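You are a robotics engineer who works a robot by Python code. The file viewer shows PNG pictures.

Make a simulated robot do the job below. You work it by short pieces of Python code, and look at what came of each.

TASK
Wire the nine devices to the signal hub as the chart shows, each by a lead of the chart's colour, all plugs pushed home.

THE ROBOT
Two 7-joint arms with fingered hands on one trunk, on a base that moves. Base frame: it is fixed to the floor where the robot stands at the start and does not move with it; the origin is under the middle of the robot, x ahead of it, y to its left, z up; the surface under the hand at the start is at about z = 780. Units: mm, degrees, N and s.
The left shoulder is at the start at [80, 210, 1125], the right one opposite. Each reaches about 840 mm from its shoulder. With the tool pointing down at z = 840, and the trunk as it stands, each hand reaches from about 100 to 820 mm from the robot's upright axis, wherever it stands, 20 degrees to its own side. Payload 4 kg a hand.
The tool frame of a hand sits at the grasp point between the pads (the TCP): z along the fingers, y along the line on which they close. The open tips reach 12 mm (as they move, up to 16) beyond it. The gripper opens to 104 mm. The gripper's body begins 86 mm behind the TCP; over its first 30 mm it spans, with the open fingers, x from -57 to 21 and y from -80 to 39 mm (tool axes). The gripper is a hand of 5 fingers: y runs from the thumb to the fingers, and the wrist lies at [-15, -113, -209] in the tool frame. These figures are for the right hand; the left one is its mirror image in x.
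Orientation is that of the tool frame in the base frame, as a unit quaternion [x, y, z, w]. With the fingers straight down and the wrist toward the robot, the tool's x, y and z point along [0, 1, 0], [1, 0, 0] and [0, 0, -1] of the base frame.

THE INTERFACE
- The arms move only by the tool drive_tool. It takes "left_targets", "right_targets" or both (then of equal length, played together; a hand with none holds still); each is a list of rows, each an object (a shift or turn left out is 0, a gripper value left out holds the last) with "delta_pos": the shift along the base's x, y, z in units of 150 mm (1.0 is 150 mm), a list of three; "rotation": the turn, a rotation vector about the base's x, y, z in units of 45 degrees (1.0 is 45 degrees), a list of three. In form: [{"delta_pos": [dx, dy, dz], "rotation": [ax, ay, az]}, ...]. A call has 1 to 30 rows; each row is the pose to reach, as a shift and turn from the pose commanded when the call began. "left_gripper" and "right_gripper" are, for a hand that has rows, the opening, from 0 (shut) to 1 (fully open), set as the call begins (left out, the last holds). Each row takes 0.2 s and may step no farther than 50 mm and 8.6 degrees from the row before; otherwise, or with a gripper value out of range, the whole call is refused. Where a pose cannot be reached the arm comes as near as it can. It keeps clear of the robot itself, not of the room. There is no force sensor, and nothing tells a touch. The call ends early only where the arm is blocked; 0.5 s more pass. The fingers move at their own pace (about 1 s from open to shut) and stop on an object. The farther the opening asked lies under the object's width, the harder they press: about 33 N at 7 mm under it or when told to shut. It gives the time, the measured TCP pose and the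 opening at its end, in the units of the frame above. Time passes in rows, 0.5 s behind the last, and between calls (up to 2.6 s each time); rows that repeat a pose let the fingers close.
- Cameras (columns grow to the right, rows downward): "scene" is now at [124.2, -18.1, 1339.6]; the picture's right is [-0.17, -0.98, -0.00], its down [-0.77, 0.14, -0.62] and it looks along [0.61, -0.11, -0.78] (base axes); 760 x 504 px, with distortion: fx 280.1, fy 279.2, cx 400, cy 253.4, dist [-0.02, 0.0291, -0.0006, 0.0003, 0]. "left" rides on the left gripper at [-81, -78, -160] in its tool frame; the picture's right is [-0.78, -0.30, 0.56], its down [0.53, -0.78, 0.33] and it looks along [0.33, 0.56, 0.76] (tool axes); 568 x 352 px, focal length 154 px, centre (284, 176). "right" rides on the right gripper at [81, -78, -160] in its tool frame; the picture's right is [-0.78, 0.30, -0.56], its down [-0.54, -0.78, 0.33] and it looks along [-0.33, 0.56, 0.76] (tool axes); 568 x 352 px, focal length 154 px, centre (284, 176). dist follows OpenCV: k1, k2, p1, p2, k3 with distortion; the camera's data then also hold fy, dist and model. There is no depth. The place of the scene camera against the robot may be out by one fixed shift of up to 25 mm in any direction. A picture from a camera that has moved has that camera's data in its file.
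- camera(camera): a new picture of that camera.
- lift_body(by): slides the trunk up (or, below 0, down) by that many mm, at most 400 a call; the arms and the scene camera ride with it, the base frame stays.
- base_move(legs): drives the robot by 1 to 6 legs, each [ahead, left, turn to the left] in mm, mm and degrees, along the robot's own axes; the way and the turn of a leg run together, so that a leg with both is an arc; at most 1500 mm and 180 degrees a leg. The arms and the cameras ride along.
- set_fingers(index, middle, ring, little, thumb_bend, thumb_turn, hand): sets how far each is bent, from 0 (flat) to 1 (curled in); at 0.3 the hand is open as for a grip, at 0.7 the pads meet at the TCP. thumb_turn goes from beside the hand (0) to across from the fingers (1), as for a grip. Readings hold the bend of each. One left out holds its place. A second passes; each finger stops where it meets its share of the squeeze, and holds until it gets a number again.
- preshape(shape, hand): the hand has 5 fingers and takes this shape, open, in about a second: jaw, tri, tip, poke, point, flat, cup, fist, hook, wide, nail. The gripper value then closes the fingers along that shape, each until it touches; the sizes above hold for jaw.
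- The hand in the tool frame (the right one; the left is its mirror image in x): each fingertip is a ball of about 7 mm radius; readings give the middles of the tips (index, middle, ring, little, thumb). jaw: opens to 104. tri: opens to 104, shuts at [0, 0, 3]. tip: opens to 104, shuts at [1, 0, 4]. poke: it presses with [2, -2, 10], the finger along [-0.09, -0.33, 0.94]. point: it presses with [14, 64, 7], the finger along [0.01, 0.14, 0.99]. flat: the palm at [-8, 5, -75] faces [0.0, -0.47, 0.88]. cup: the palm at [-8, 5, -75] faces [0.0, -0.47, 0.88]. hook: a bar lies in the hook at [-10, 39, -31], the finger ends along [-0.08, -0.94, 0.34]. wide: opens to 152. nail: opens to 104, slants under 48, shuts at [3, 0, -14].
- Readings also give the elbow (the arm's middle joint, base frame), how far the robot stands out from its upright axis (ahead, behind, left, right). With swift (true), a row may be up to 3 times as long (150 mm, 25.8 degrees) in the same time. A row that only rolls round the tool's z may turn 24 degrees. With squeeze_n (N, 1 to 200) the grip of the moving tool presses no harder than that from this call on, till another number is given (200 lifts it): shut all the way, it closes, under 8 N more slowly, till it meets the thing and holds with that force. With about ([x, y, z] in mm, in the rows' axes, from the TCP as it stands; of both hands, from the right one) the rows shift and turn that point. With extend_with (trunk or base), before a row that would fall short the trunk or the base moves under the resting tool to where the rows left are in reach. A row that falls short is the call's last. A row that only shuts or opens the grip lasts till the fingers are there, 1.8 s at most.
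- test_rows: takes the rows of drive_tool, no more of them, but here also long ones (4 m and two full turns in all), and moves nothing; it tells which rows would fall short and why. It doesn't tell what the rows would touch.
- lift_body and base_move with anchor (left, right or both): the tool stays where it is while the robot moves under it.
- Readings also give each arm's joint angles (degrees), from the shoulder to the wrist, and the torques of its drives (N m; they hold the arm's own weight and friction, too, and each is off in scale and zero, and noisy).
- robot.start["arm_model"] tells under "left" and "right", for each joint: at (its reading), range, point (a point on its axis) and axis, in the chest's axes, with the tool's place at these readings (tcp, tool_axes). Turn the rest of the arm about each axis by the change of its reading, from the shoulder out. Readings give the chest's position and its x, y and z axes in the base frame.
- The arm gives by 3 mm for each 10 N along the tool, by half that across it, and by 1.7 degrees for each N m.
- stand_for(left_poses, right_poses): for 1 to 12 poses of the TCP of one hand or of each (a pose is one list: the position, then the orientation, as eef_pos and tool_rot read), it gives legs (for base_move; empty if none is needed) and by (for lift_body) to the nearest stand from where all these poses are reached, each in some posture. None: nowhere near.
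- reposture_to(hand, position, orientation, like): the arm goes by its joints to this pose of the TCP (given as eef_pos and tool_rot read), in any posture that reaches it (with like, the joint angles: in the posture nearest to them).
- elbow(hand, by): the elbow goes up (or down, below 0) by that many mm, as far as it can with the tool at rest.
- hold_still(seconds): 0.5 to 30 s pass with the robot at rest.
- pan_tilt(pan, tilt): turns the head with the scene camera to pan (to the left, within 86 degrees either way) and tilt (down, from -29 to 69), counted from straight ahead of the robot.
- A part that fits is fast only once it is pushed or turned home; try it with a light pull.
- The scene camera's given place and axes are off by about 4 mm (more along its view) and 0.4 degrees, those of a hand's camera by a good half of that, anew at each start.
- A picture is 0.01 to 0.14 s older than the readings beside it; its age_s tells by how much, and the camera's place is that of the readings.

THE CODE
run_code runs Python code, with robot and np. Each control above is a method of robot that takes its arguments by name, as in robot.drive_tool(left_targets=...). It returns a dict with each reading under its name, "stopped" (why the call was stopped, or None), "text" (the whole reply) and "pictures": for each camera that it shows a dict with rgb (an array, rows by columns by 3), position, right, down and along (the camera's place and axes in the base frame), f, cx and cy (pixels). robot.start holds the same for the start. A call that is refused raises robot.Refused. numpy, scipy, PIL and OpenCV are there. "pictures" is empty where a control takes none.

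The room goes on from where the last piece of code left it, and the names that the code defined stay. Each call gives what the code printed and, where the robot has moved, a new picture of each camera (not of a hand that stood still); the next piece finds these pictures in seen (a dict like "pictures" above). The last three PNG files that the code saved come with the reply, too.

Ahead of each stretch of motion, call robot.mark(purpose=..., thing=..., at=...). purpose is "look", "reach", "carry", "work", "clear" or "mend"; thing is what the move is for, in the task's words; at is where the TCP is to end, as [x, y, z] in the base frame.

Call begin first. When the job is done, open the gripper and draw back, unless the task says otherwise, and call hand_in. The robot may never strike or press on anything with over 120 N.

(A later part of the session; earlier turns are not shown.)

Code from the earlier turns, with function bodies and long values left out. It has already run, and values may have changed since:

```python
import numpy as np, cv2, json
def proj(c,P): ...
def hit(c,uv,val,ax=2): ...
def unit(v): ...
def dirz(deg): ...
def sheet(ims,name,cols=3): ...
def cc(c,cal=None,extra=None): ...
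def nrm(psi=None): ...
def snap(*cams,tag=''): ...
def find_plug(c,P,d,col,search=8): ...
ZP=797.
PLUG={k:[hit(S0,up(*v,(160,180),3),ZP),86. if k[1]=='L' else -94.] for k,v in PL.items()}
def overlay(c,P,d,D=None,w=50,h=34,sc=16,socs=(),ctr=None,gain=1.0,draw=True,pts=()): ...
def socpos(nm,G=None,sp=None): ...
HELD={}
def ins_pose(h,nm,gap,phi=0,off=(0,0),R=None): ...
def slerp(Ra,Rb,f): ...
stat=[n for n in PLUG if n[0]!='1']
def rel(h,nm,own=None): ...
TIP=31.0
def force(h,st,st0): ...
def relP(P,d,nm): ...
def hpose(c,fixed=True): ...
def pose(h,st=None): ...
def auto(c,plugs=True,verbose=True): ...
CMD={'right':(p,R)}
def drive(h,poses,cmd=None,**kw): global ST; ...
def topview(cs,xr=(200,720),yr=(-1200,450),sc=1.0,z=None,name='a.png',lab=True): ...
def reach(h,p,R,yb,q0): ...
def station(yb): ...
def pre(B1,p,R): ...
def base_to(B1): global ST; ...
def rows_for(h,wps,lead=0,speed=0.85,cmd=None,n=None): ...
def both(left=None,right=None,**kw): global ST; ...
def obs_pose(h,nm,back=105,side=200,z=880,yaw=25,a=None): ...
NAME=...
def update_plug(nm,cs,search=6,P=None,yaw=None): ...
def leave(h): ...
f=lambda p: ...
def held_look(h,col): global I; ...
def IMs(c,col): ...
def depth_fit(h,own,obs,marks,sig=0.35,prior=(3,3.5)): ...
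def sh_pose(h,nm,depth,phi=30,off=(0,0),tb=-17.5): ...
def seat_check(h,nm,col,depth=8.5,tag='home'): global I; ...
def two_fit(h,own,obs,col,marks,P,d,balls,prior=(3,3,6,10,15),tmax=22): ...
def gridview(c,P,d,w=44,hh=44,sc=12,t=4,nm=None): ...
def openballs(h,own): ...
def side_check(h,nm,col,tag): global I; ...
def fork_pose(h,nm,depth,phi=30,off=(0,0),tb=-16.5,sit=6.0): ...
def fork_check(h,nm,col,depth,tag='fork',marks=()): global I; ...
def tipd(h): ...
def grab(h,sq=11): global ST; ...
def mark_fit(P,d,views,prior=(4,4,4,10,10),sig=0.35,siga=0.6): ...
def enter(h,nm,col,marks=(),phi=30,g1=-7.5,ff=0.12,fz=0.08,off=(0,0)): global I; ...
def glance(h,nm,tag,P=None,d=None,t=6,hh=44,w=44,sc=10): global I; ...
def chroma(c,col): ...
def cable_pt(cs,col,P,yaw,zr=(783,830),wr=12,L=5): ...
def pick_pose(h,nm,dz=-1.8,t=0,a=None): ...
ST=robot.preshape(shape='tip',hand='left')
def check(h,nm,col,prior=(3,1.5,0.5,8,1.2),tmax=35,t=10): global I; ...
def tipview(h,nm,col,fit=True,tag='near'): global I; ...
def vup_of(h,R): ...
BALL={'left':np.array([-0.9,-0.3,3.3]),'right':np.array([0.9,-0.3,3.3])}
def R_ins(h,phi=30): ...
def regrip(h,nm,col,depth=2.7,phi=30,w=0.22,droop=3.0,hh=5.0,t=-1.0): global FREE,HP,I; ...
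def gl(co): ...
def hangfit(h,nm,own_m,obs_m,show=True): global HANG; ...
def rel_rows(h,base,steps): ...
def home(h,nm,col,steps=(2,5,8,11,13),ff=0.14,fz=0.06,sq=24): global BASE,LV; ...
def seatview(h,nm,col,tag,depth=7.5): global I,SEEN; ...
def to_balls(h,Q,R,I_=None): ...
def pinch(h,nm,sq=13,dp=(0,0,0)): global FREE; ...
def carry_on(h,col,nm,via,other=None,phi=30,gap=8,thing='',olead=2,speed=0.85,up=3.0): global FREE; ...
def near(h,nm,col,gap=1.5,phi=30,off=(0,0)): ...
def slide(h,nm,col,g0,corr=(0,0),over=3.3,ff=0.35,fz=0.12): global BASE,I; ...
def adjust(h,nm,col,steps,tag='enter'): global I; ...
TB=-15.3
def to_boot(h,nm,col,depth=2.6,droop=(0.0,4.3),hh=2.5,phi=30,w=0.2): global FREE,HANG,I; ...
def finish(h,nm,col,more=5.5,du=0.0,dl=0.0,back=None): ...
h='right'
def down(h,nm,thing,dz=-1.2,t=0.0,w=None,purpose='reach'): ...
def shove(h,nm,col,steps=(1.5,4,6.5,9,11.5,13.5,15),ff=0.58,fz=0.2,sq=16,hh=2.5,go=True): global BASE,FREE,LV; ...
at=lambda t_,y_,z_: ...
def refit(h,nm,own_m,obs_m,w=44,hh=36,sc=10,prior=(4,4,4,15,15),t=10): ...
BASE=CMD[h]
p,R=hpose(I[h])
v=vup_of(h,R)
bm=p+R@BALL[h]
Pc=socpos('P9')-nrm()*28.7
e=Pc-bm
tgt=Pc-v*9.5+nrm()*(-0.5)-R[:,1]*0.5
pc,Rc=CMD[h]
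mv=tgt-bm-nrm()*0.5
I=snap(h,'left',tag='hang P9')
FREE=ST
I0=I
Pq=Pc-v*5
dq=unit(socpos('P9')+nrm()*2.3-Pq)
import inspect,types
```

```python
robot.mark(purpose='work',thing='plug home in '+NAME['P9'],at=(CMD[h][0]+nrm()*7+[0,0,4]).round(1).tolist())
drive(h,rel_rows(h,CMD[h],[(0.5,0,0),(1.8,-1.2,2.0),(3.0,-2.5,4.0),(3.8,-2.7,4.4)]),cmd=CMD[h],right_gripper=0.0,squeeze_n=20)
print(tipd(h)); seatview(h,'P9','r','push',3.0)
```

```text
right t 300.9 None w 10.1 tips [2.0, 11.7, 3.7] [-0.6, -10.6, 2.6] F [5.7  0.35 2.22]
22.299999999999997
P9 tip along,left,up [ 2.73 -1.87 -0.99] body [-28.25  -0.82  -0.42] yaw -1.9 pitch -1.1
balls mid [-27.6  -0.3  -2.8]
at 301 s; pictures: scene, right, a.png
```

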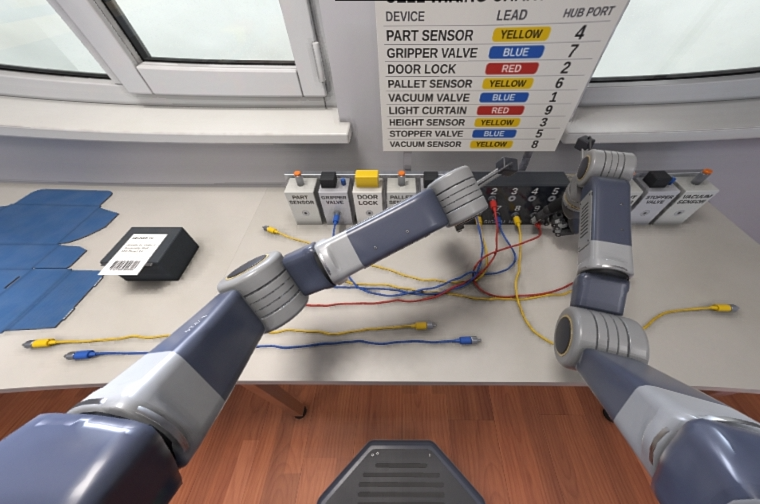

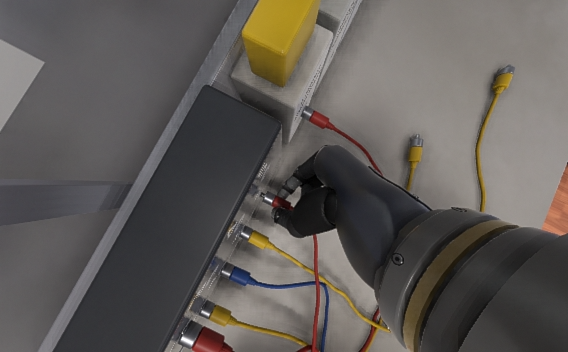

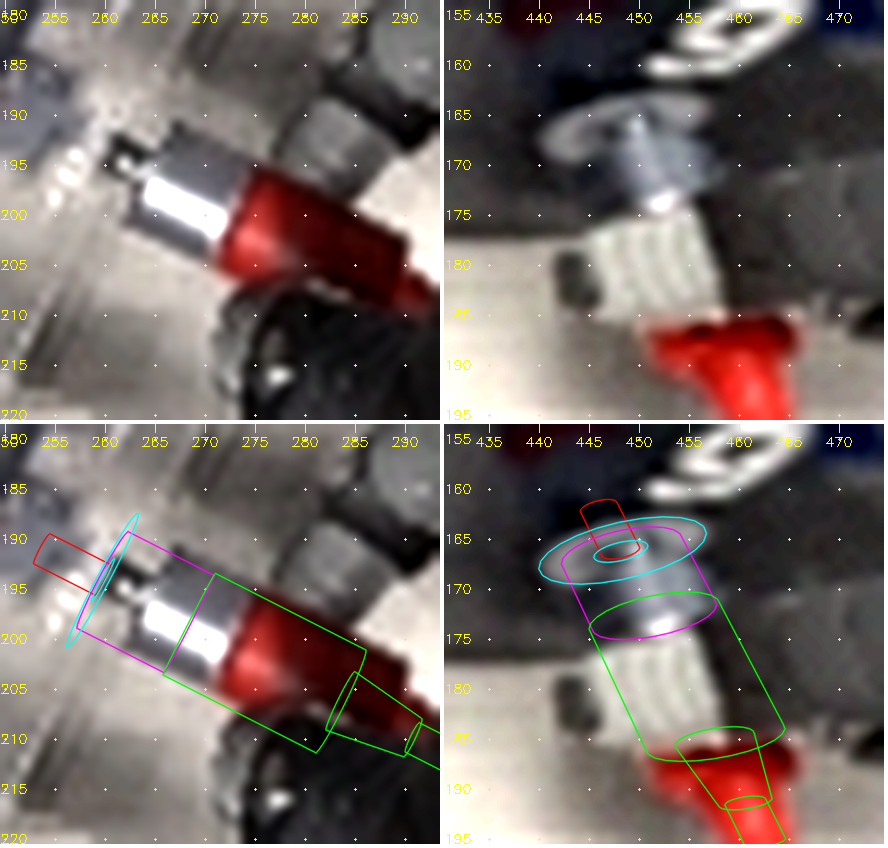

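```python
drive(h,rel_rows(h,CMD[h],[(2,0.9,0.1),(4,1.8,0.2),(6,2.5,0.3),(7.5,2.9,0.4)]),cmd=CMD[h])
print(tipd(h)); seatview(h,'P9','r','push',6.5)
```

```text
right t 301.8 None w 10.2 tips [2.0, 11.7, 3.7] [-1.9, -10.7, 2.0] F [14.8   2.72  2.85]
22.4
P9 tip along,left,up [ 4.65 -2.26 -1.18] body [-26.29  -0.47  -0.23] yaw -3.3 pitch -1.8
balls mid [-25.4   0.3  -4.5]
at 302 s; pictures: scene, right, a.png
```

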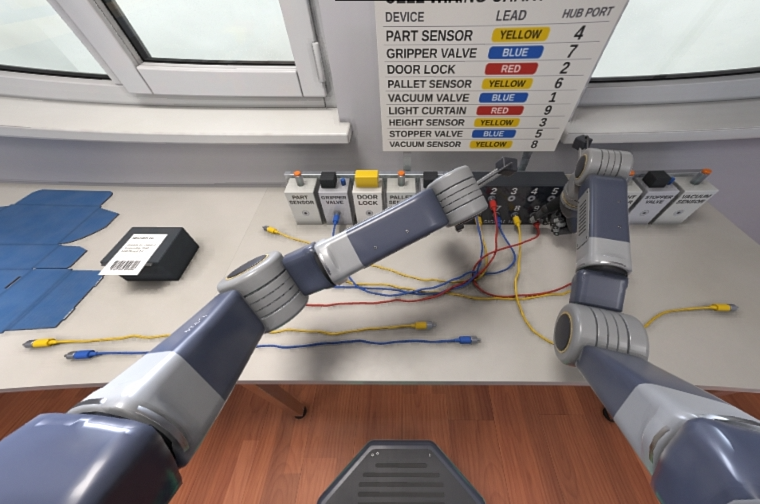

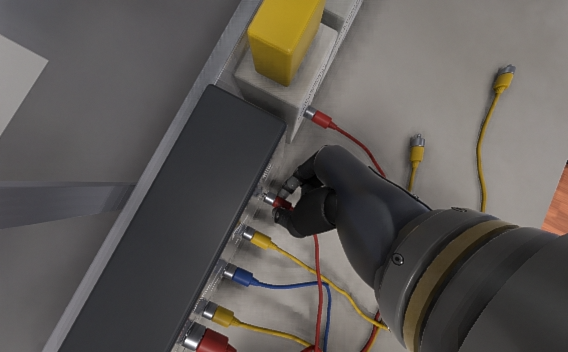

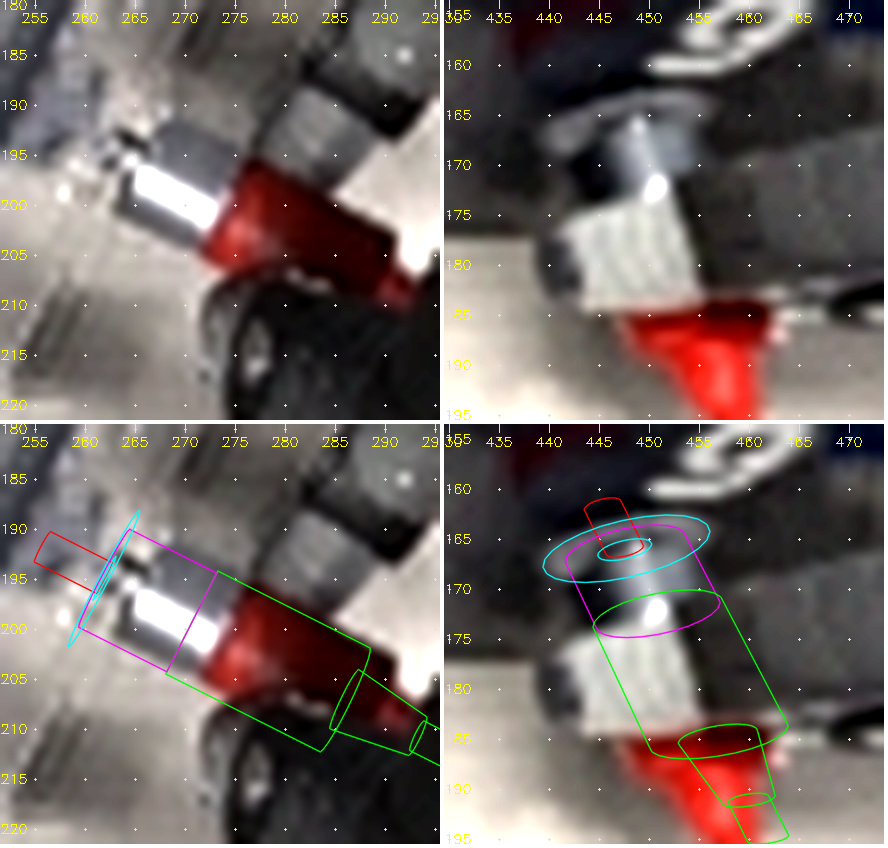

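```python
print(TIP,TB)
P0=socpos('P9')-nrm()*(TIP-4.5)
P,d=mark_fit(P0,nrm(),[(I['right'],[(28,(263.8,194.8)),(17,(270.5,198.8)),(-9,(292.3,208.7))]),(I['left'],[(19,(448.6,170.5)),(-1,(455,186.3)),(-10,(458,194))])],prior=(1,3,3,10,10))
relP(P,d,'P9')
sheet([gridview(I[c],P,d,nm='P9',sc=10,hh=46,t=3)[1] for c in('right','left')],'a.png',2)
```

```text
31.0 -15.3
res [ 0.31 -0.38  0.17 -0.03  0.01 -0.07]
P9 tip along,left,up [ 4.41 -0.48 -1.48] body [-26.45  -0.71  -4.41] yaw 0.4 pitch 5.4
at 302 s; pictures: a.png
```

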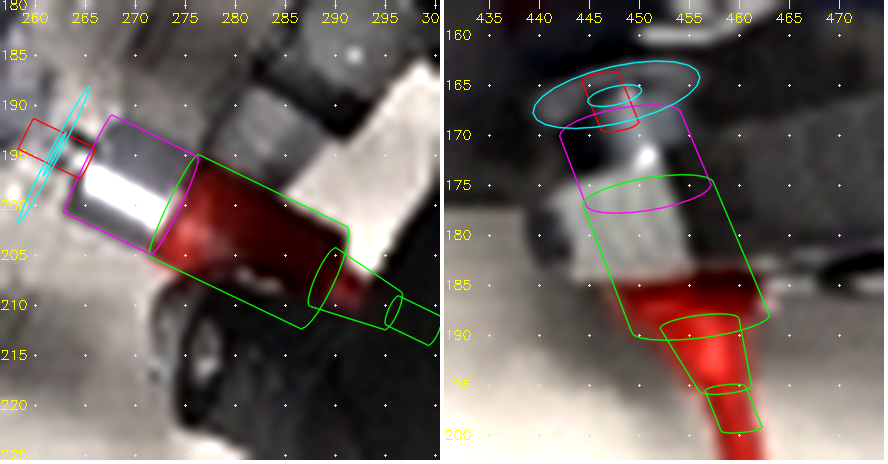

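```python
drive(h,rel_rows(h,CMD[h],[(-2.5,-0.8,1.6),(-4,-1.3,3.0),(-3,-1.0,3.9),(-1,-0.4,4.3),(0,0,4.5)]),cmd=CMD[h])
print(tipd(h)); seatview(h,'P9','r','push',6.5)
```

```text
right t 303.2 None w 9.7 tips [1.1, 13.2, 3.7] [-1.2, -11.2, 1.8] F [14.22  3.11  4.66]
24.4
P9 tip along,left,up [6.89 0.29 0.13] body [-24.09   1.05   0.52] yaw -1.4 pitch -0.7
balls mid [-24.4   2.1   0.4]
at 303 s; pictures: scene, right, a.png
```

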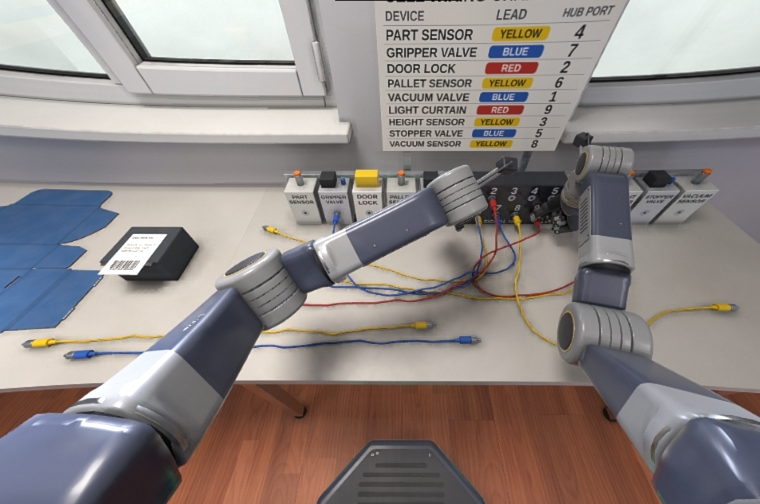

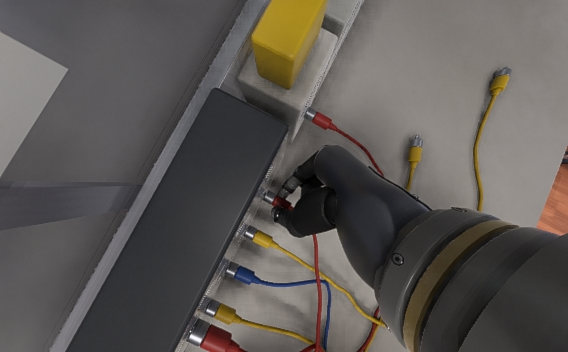

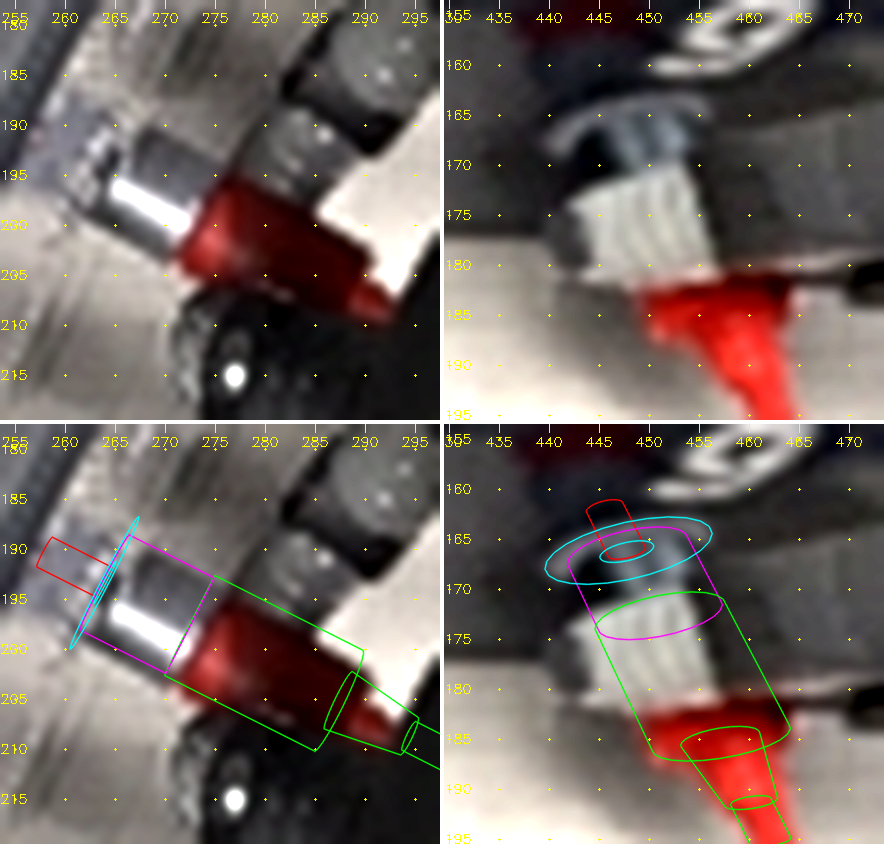

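```python
finish(h,'P9','r',more=5.5,dl=-1.2,du=0.0); print(tipd(h))
```

```text
right t 304.6 None w 9.8 tips [2.2, 13.2, 3.9] [1.9, -10.1, 2.0] F [-6.75  1.56  4.48]
P9 tip along,left,up [8.65 0.13 0.1 ] body [-22.33   1.13   0.59] yaw -1.8 pitch -0.9
balls mid [-24.2   1.9  -0.2]
23.299999999999997
at 305 s; pictures: scene, a.png
```

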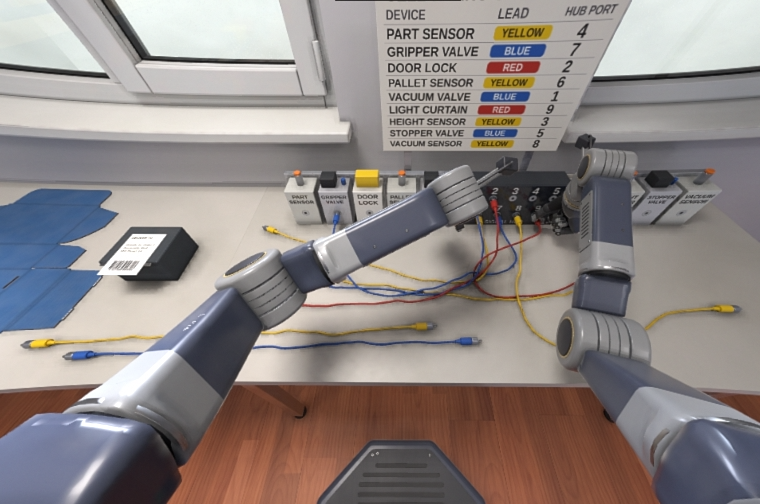

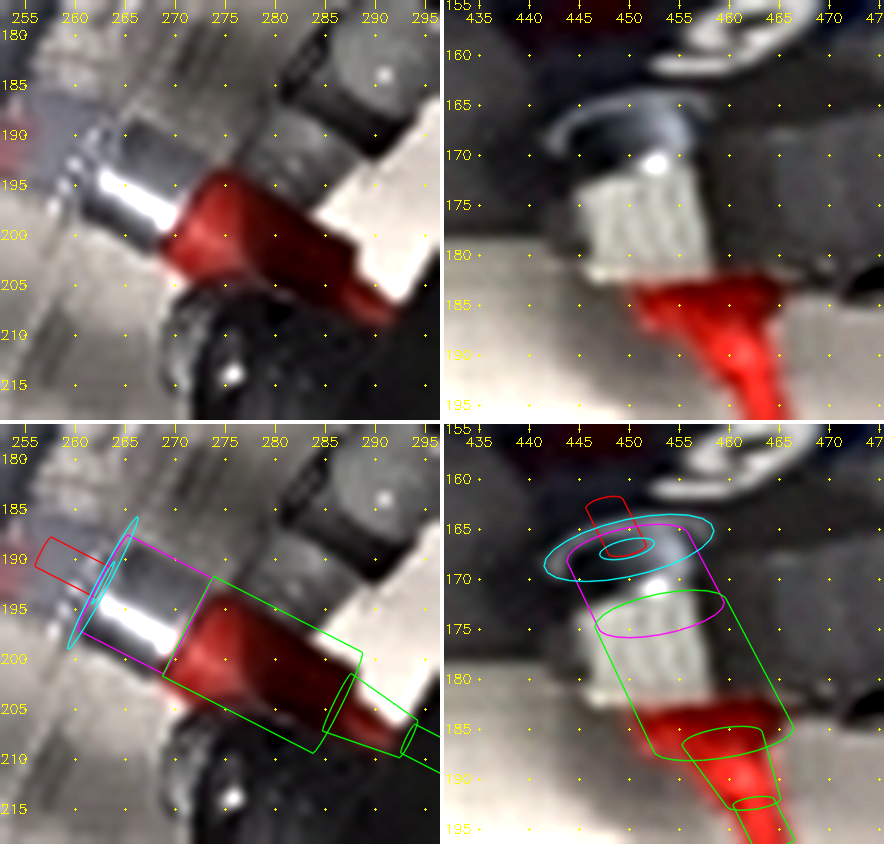

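```python
if '4R' in stat: stat.remove('4R')
S=snap('scene','right',tag='plan'); 
for c in S.values(): auto(c)
topview([S['scene'],S['right']],xr=(200,720),yr=(-1200,450),sc=1.0)
```

```text
locate 300 scene pts 9 edges 216 fix [-0.29 -0.1  -0.19  0.02  0.01 -0.01] sd [0.37 0.71 0.14] rms 0.25
locate 301 right pts 0 edges 171 fix [ 0.78  0.8   0.28  0.04 -0.07 -0.01] sd [0.31 0.42 0.69] rms 0.29
at 305 s; pictures: a.png
```

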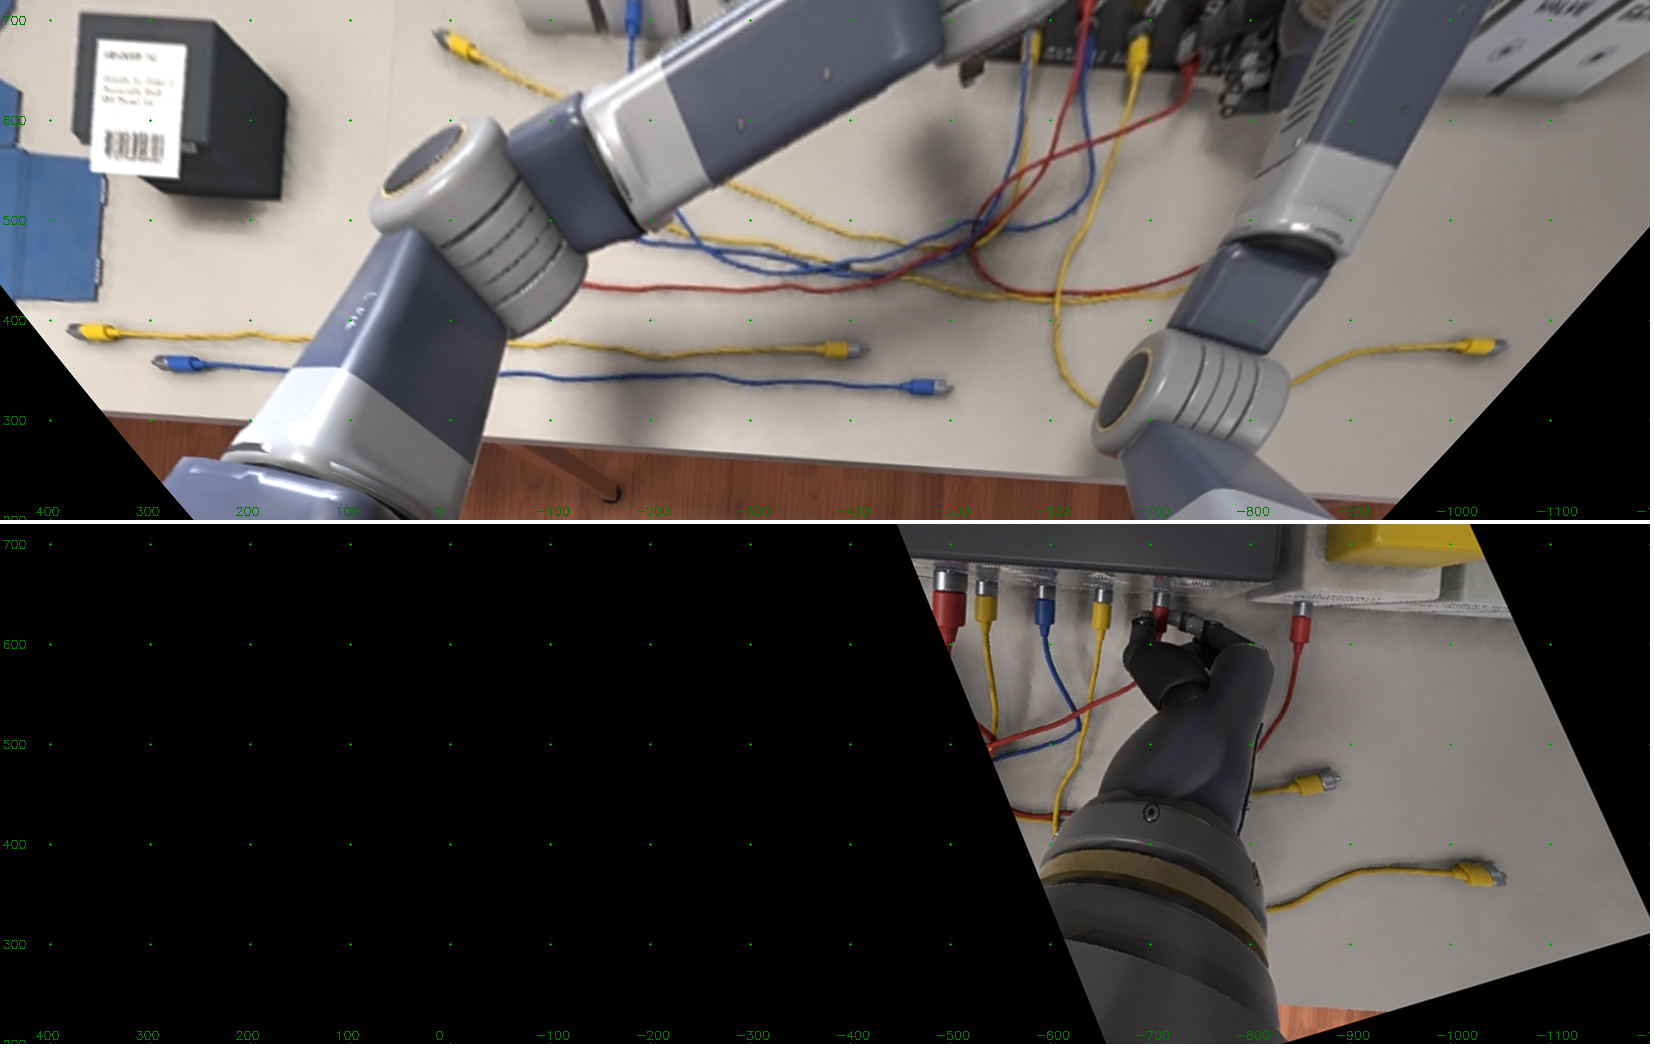

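```python
update_plug('4R',[S['right']],search=8,P=(461,-860),yaw=-80)
update_plug('7R',[S['right'],S['scene']],search=8,P=(372,-1025),yaw=-95)
update_plug('8R',[S['scene']]); update_plug('9R',[S['scene']])
qL=ST['left_joint angles']; qR=ST['right_joint angles']; print(qL,qR, HELD)
def tst(h,items,ybs,q0):
    for nm,(p,R) in items:
        out=[]
        for yb in ybs:
            q,e,el=reach(h,p,R,yb,q0); out.append(f"{yb}:{np.round(e,1)}")
        print(h,nm,p.round(0),*out)
items=[(n,pick_pose('left',n,-0.5)) for n in('4R','7R','9R','8R')]+[(n,ins_pose('left',n,-8,30)) for n in('P4','VACS','STOP','HEIGHT')]
tst('left',items,[-800,-850,-900,-950,-1000],qL)
tst('right',[(n,obs_pose('right',n,100,215,885,25)) for n in('P4','VACS','STOP','HEIGHT')],[-800,-850,-900,-950,-1000],qR)
```

```text
4R [ 461.35 -856.6   789.29] -79.8 q 0.082 moved [-4.12  7.45]
7R [  372.57 -1019.47   789.29] -93.9 q 0.123 moved [  0.94 -32.16]
8R [ 369.28 -385.04  789.29] -91.9 q 0.054 moved [-1.79  1.25]
9R [ 332.4  -470.67  789.29] -91.6 q 0.057 moved [-0.11 -0.04]
[-7.1, 66.3, -63.2, 69.7, 19.4, -83.9, 96.4] [18.9, 53.8, -4.7, 54.9, 2.1, -87.4, 82.2] {'right': (array([ 0.01, -1.31,  3.2 ]), array([ 0.99,  0.1 , -0.06])), 'left': (array([-3.32,  1.22,  4.86]), array([-0.92, -0.04,  0.39]))}
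left 4R [ 462. -854.  792.] -800:0.0 -850:0.0 -900:0.0 -950:0.0 -1000:0.0
left 7R [  373. -1017.   792.] -800:0.0 -850:0.0 -900:0.0 -950:0.0 -1000:0.0
left 9R [ 333. -468.  792.] -800:0.0 -850:0.0 -900:0.0 -950:0.0 -1000:0.0
left 8R [ 370. -383.  792.] -800:0.0 -850:0.0 -900:0.0 -950:0.0 -1000:0.0
left P4 [ 623. -689.  880.] -800:0.0 -850:0.0 -900:0.0 -950:0.0 -1000:0.0
left VACS [  596. -1085.   830.] -800:57.3 -850:34.6 -900:13.7 -950:0.0 -1000:0.0
left STOP [  602. -1000.   830.] -800:19.9 -850:0.5 -900:0.0 -950:0.0 -1000:0.0
left HEIGHT [ 608. -915.  830.] -800:0.0 -850:0.0 -900:0.0 -950:0.0 -1000:0.0
right P4 [ 537. -899.  885.] -800:0.0 -850:0.0 -900:0.0 -950:0.0 -1000:0.0
right VACS [  510. -1295.   885.] -800:0.0 -850:0.0 -900:0.0 -950:0.0 -1000:0.0
right STOP [  516. -1210.   885.] -800:0.0 -850:0.0 -900:0.0 -950:0.0 -1000:0.0
right HEIGHT [  521. -1125.   885.] -800:0.0 -850:0.0 -900:0.0 -950:0.0 -1000:0.0
at 305 s; pictures: none, as the robot has not moved
```

```python
def leave_and_drive(h,yb,goal,w=0.24,thing='',olead=0):
    """let go, bring both hands to where they ride, drive"""
    B1=station(yb); o='left' if h=='right' else 'right'; pc,Rc,upv=leave(h); ph,Rh=pre(B1,*goal[h]); po,Ro_=pre(B1,*goal[o])
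    p2=pc+upv*48-nrm()*25; pm=(p2+ph)/2-nrm()*15; pm[2]=max(pm[2],ph[2]-5)
    a={h:rows_for(h,[(pc+upv*25-nrm()*3,Rc),(p2,slerp(Rc,Rh,.08)),(pm,slerp(Rc,Rh,.55)),(ph,Rh)],lead=1,cmd=CMD[h],speed=0.95),h+'_gripper':w}
    a[o]=rows_for(o,[(po,Ro_)],lead=olead,speed=0.8)
    n=max(len(a['left']),len(a['right'])); t=robot.test_rows(**{k+'_targets':a[k]+[a[k][-1]]*(n-len(a[k])) for k in('left','right')})['text']
    if not t.startswith('every row'): print(t); return
    robot.mark(purpose='clear',thing=thing,at=ph.round(1).tolist()); both(**a); return B1
pg,Rg=pick_pose('left','4R',-0.5)
RPARK=(np.array([500,-1150,900.]),obs_pose('right','P4',100,215,885,25)[1])
goal={'left':(pg+[0,0,100],Rg),'right':RPARK}
B1=leave_and_drive('right',-950,goal,thing='red plug in hub port 9')
if B1 is not None:
    robot.mark(purpose='reach',thing='yellow lead for hub port 4',at=pg.round(1).tolist()); base_to(B1)
    I=snap('scene','left','right',tag='at -950')
    for c in I.values(): auto(c)
```

```text
rows 15 t 308.6 None left [503.6, -222.8, 892.0] w 25.3 q [ 48.  49. -68. 111.  34. -83.  63.] el [219.  50. 919.] right [546.9, -521.7, 902.9] w 26.2 q [ 15.  36. -21. 100.   9. -91.  44.] el [ 192. -594.  874.]
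base [-55.5, -971.2, -2.6] None t 312.4 L [465.9, -863.9, 890.8] R [513.1, -1161.6, 904.3]
locate 302 scene pts 10 edges 464 fix [-1.72  0.28 -0.18  0.03 -0.03 -0.02] sd [0.46 0.91 0.52] rms 0.26
locate 303 left pts 6 edges 258 fix [ 0.65  0.43 -0.75  0.01  0.05  0.06] sd [0.52 0.57 0.29] rms 0.28
locate 304 right pts 2 edges 209 fix [-1.65  0.37  0.41 -0.    0.08  0.12] sd [0.45 0.59 0.59] rms 0.24
at 312 s; pictures: scene, right, left
```

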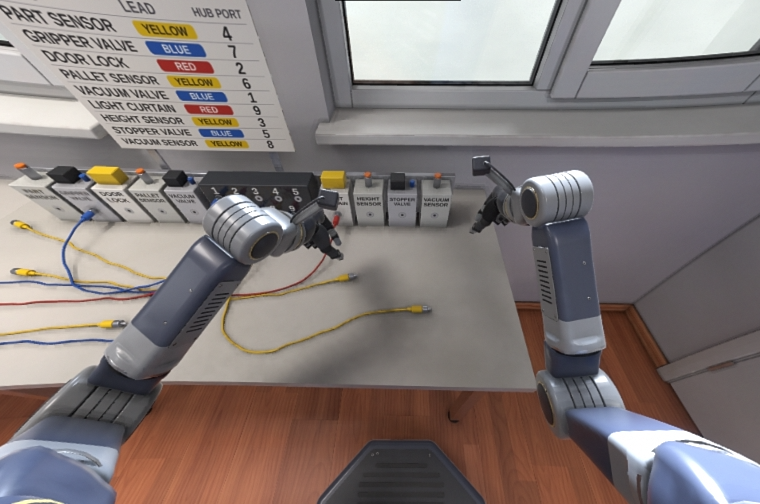

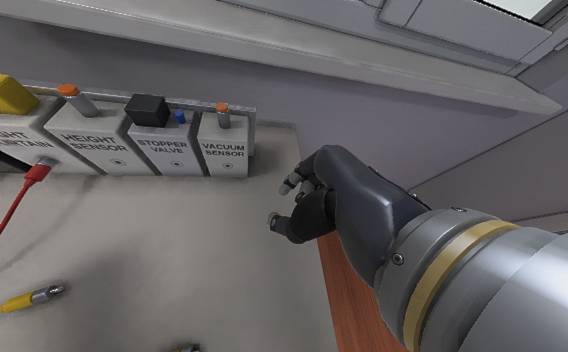

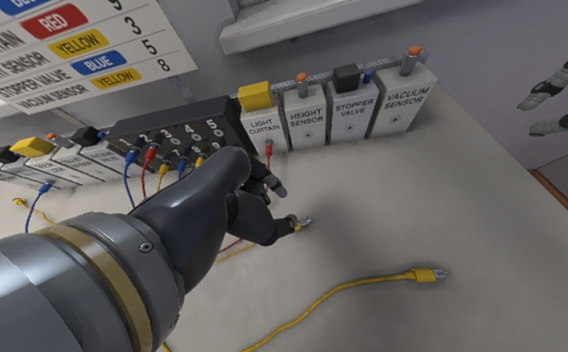

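```python
update_plug('4R',[I['scene'],I['right']],search=6)
update_plug('7R',[I['scene'],I['left']],search=6)
P,yaw=PLUG['4R']
sheet([overlay(cc(I[c]),P,dirz(yaw),w=60,h=50,sc=7,gain=1.3) for c in('scene','right','left')],'a.png',3)
print(hit(cc(I['scene']),find_plug(cc(I['scene']),P,dirz(yaw),'y',4)['uv'],ZP),hit(cc(I['right']),find_plug(cc(I['right']),P,dirz(yaw),'y',6)['uv'],ZP))
```

```text
4R [ 462.01 -856.05  789.29] -76.7 q 0.061 moved [0.65 0.55]
7R [  372.51 -1020.44   789.29] -93.0 q 0.096 moved [-0.07 -0.97]
Traceback (most recent call last):
  File "code204", line 5, in <module>
    print(hit(cc(I['scene']),find_plug(cc(I['scene']),P,dirz(yaw),'y',4)['uv'],ZP),hit(cc(I['right']),find_plug(cc(I['right']),P,dirz(yaw),'y',6)['uv'],ZP))
                                                                                                      ~~~~~~~~~~~~~~~~~~~~~~~~~~~~~~~~~~~~~~~~~~~^^^^^^
TypeError: 'NoneType' object is not subscriptable
at 312 s; pictures: a.png
```

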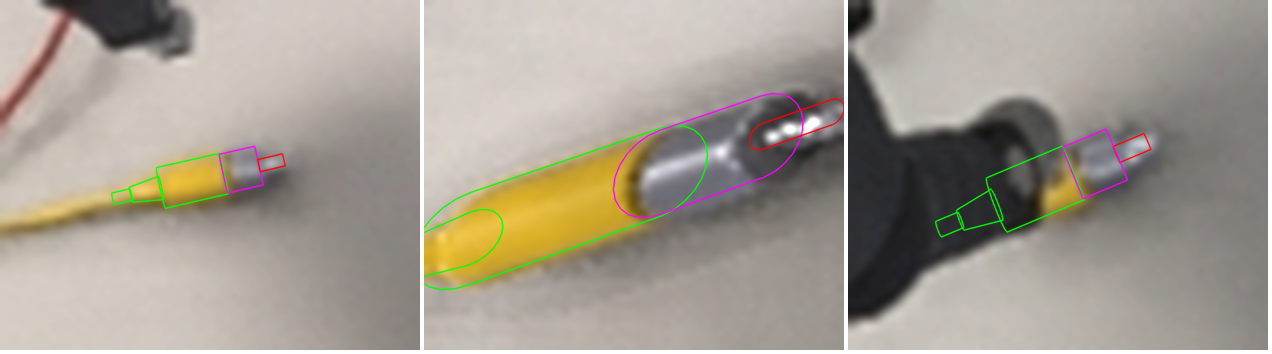

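```python
h='left'; down(h,'4R','yellow lead for hub port 4',dz=-0.6,t=0.5)
```

```text
rows 11 t 315.0 None left [464.1, -856.0, 792.8] w 25.5 q [ 58.  35. -81. 105.  21. -68.  57.] el [ 112. -613.  876.]
pinch-plug along,side,up [1.83 0.9  0.28] tips [0.1, 19.6, 4.1] [-0.2, -19.8, 3.2] tq [-0.14, 4.19, 2.88, 5.74, -0.35, 0.21, -0.26]
at 315 s; pictures: scene, left, a.png
```

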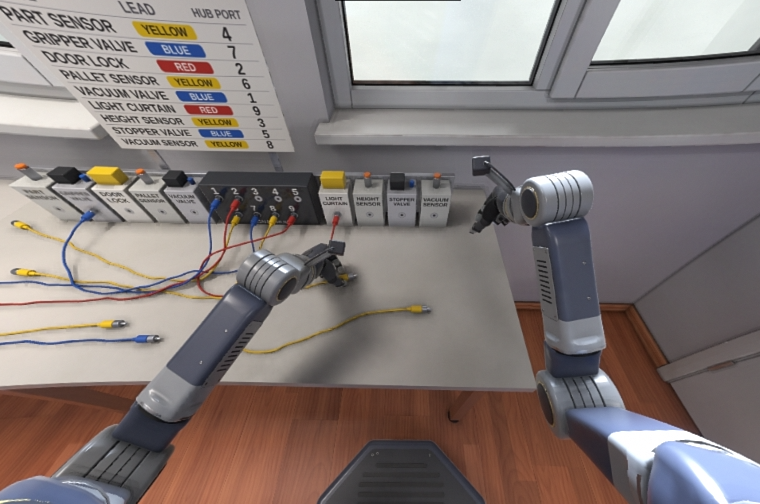

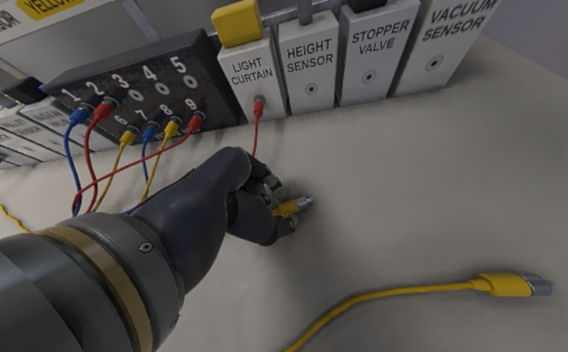

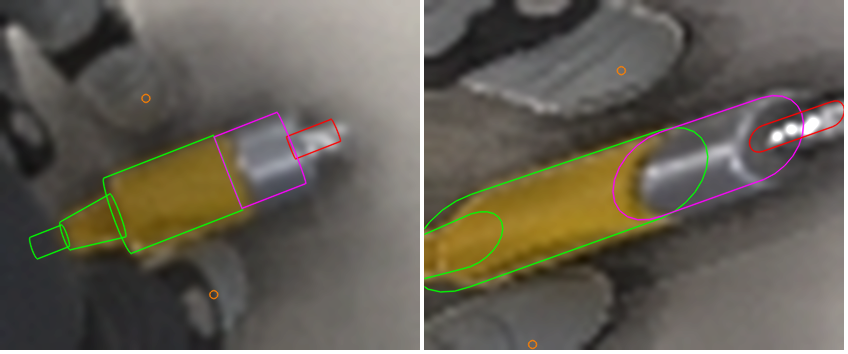

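```python
pinch(h,'4R',sq=12)
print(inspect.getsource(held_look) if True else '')
```

```text
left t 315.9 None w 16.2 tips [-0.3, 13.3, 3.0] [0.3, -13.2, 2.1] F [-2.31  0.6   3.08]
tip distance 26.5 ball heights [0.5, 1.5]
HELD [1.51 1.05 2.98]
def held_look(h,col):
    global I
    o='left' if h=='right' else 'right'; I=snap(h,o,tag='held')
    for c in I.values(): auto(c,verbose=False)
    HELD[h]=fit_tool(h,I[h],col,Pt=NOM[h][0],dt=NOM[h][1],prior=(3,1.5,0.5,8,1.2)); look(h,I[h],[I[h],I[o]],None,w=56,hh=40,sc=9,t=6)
at 316 s; pictures: scene, left
```

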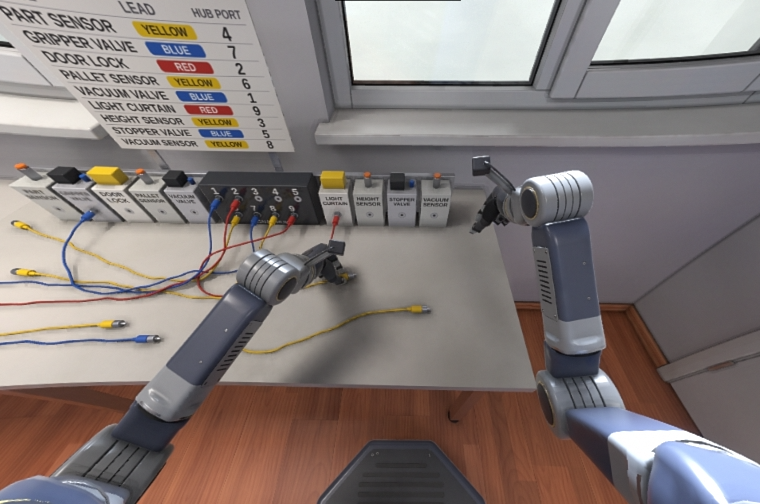

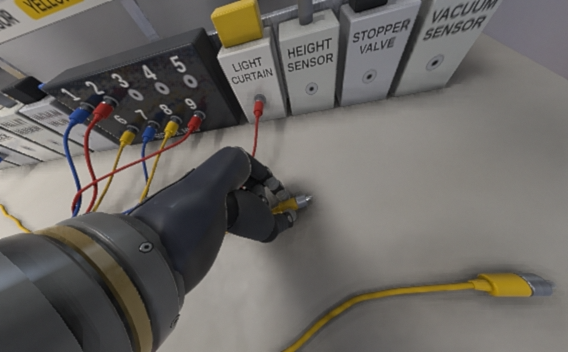

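```python
pinch(h,'4R',sq=12,dp=(0,0,0.5))
```

```text
left t 316.6 None w 13.6 tips [-1.2, 11.2, 3.1] [0.3, -13.2, 2.1] F [ 0.76 -0.2  -1.69]
tip distance 24.4 ball heights [1.0, 1.8]
HELD [1.47 0.   3.33]
at 317 s; pictures: scene
```

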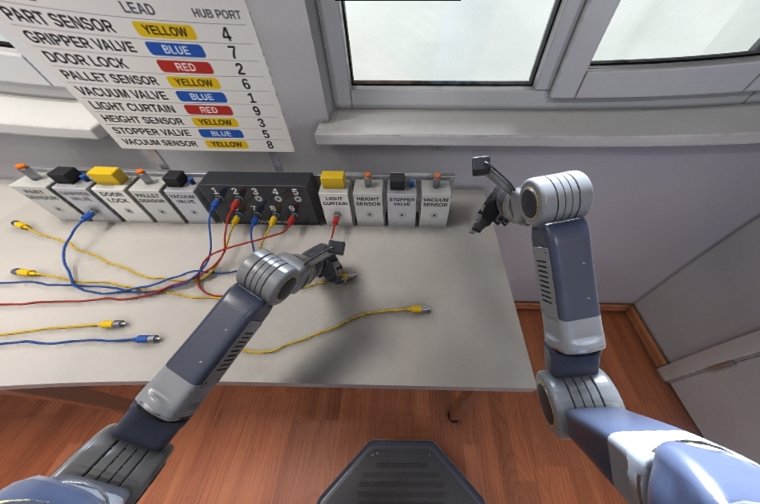

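```python
p0=CMD[h][0]
carry_on(h,'y','P4',[(p0+[0,2,22],0.02),(p0+[15,25,62],0.25),((535,-745,885),0.75)],other=[obs_pose('right','P4',100,215,915,25)],gap=9,up=0.7,olead=3,thing='yellow plug to hub port 4')
```

```text
rows 18 t 321.1 None left [612.4, -687.2, 881.4] w 12.6 q [ 32.  62. -42.  64.  28. -95. 107.] el [ 247. -627.  970.] right [536.2, -899.0, 917.1] w 26.2 q [-20.  54. -29.  74.  -5. -91.  78.] el [  235. -1126.   936.]
fix [ 1.34  0.3  -0.93] [-0.04  1.31 -0.19] tips [-0.8, 12.3, 3.8] [0.2, -12.0, 1.9] w 12.6
dx [ 2.19  2.05  0.05 -2.09 -0.31] P [-0.56  2.05  4.14] d [-91.81  -3.65  39.48] tip [-29.02   0.92  16.37] score 11.9
P4 tip along,left,up [-5.34 -0.29  0.94] yaw -1.9 pitch 0.9
at 321 s; pictures: scene, right, left, a.png
```

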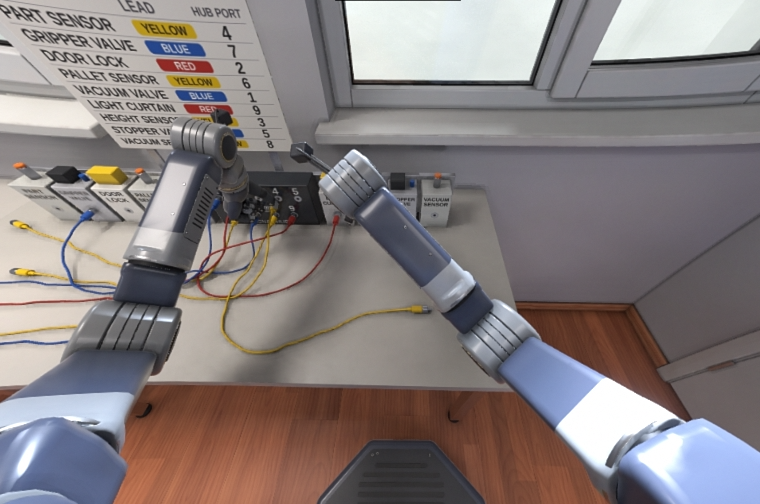

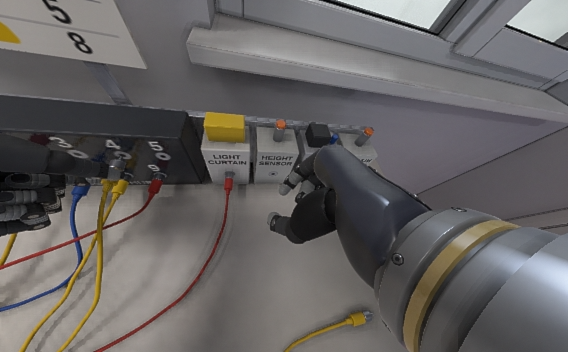

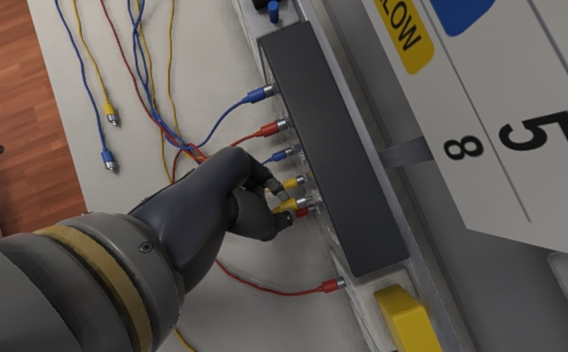

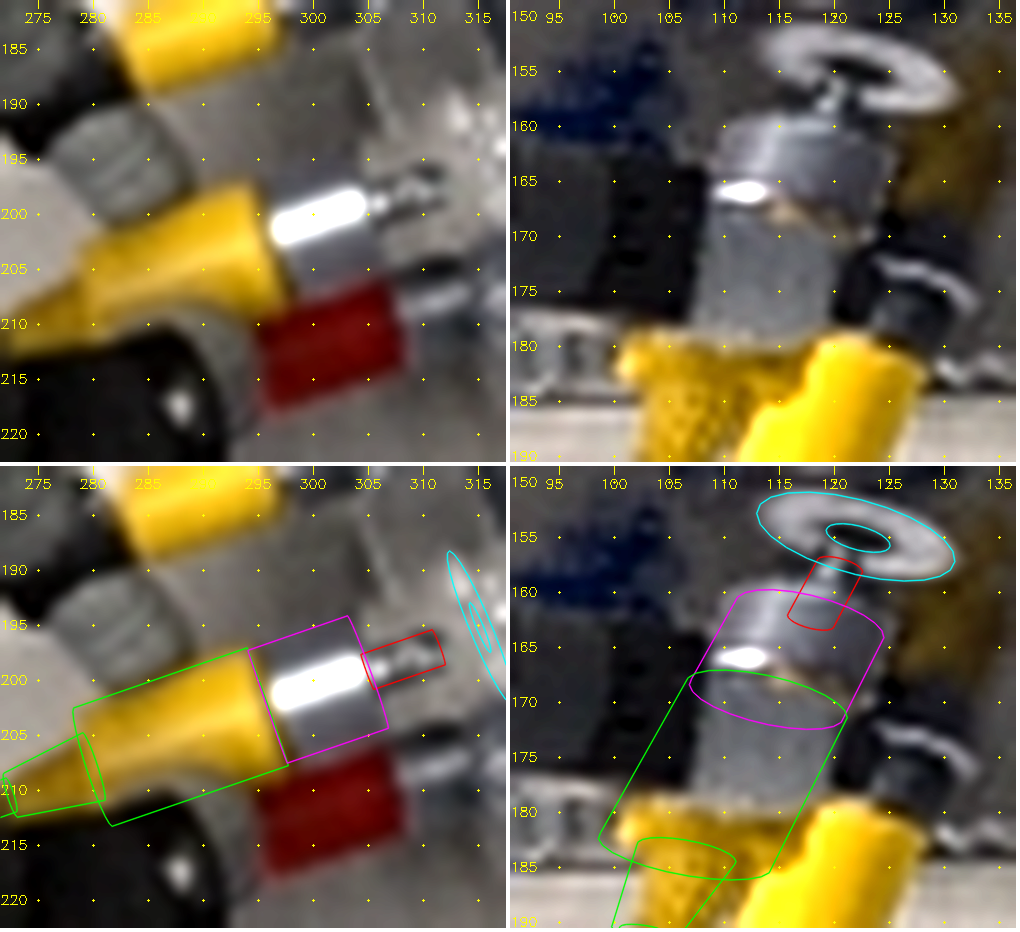

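```python
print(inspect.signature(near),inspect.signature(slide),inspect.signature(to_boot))
p,R=hpose(I[h]); P,d=p+R@HELD[h][0],R@HELD[h][1]; k=cc(I['right']); print(proj(k,[P+t*d for t in(29,17,-1)]))
m=[(t,tuple(proj(k,[P+t*d])[0]+[0.65,0.25])) for t in(29,17,-1)]
depth_fit(h,I[h],I['right'],m); rel(h,'P4',I[h])
near(h,'P4','y',gap=1.8,off=(0.2,0.4))
```

```text
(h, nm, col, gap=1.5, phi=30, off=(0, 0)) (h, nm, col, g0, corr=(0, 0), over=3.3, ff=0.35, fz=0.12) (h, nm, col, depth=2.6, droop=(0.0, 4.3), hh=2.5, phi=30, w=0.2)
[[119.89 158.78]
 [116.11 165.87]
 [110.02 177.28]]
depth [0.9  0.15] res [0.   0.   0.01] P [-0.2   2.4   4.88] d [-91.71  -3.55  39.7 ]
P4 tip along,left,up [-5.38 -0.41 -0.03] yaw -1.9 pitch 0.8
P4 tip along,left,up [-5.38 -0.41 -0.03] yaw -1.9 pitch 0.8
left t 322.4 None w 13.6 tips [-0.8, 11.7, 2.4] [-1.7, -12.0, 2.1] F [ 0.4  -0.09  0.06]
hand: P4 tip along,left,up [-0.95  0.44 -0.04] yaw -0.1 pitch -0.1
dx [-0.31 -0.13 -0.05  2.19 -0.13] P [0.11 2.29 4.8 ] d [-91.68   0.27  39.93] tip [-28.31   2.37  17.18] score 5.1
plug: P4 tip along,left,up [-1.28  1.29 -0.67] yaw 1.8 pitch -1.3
at 322 s; pictures: scene, left, a.png
```

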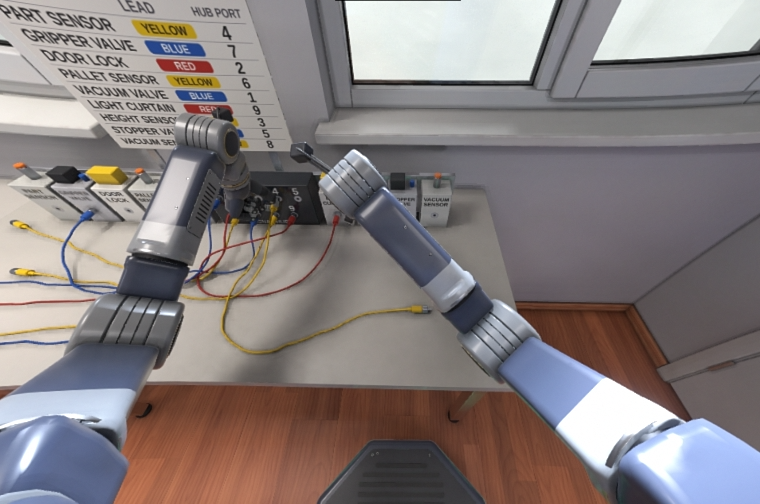

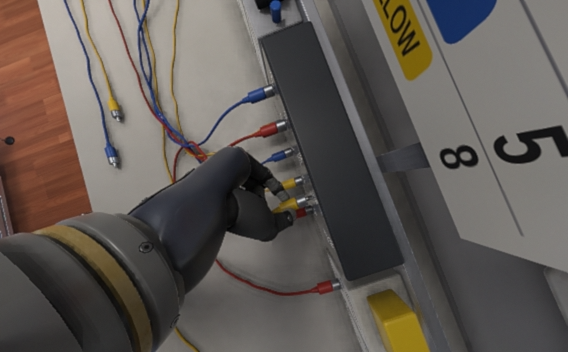

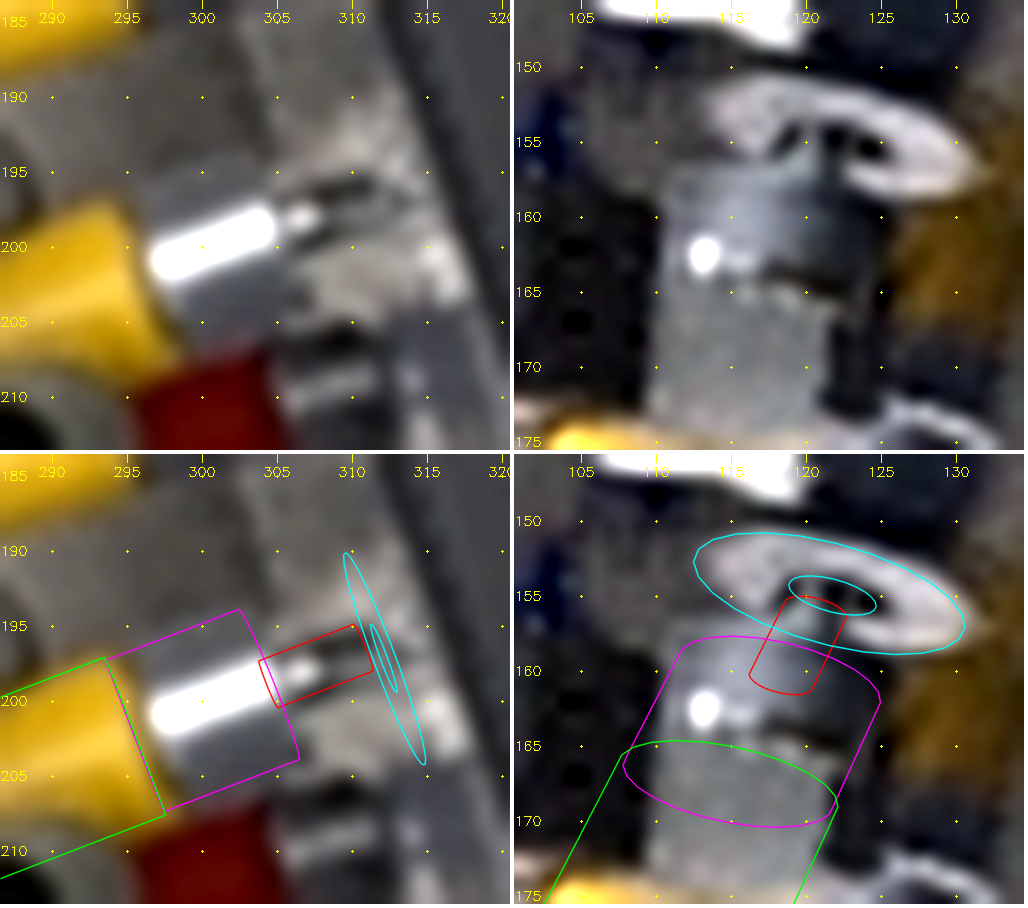

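```python
FREE=ST; slide(h,'P4','y',1.1,corr=(-0.6,0.6),over=3.3,fz=0.75)
```

```text
left t 323.9 None w 7.5 tips [-2.7, 5.2, 2.6] [-1.3, -5.6, 1.1] F [-0.54  0.55 -0.35]
hand: P4 tip along,left,up [ 5.99 -1.76  2.63] yaw 1.8 pitch -1.3
dx [ 0.36 -0.29  0.01 -3.65 -0.02] P [-0.22  1.99  4.93] d [-91.5   -6.1   39.88] tip [-28.59   0.1   17.3 ] score 3.0
plug: P4 tip along,left,up [ 6.37 -3.71  3.76] yaw -1.4 pitch 0.5
at 324 s; pictures: scene, left, a.png
```

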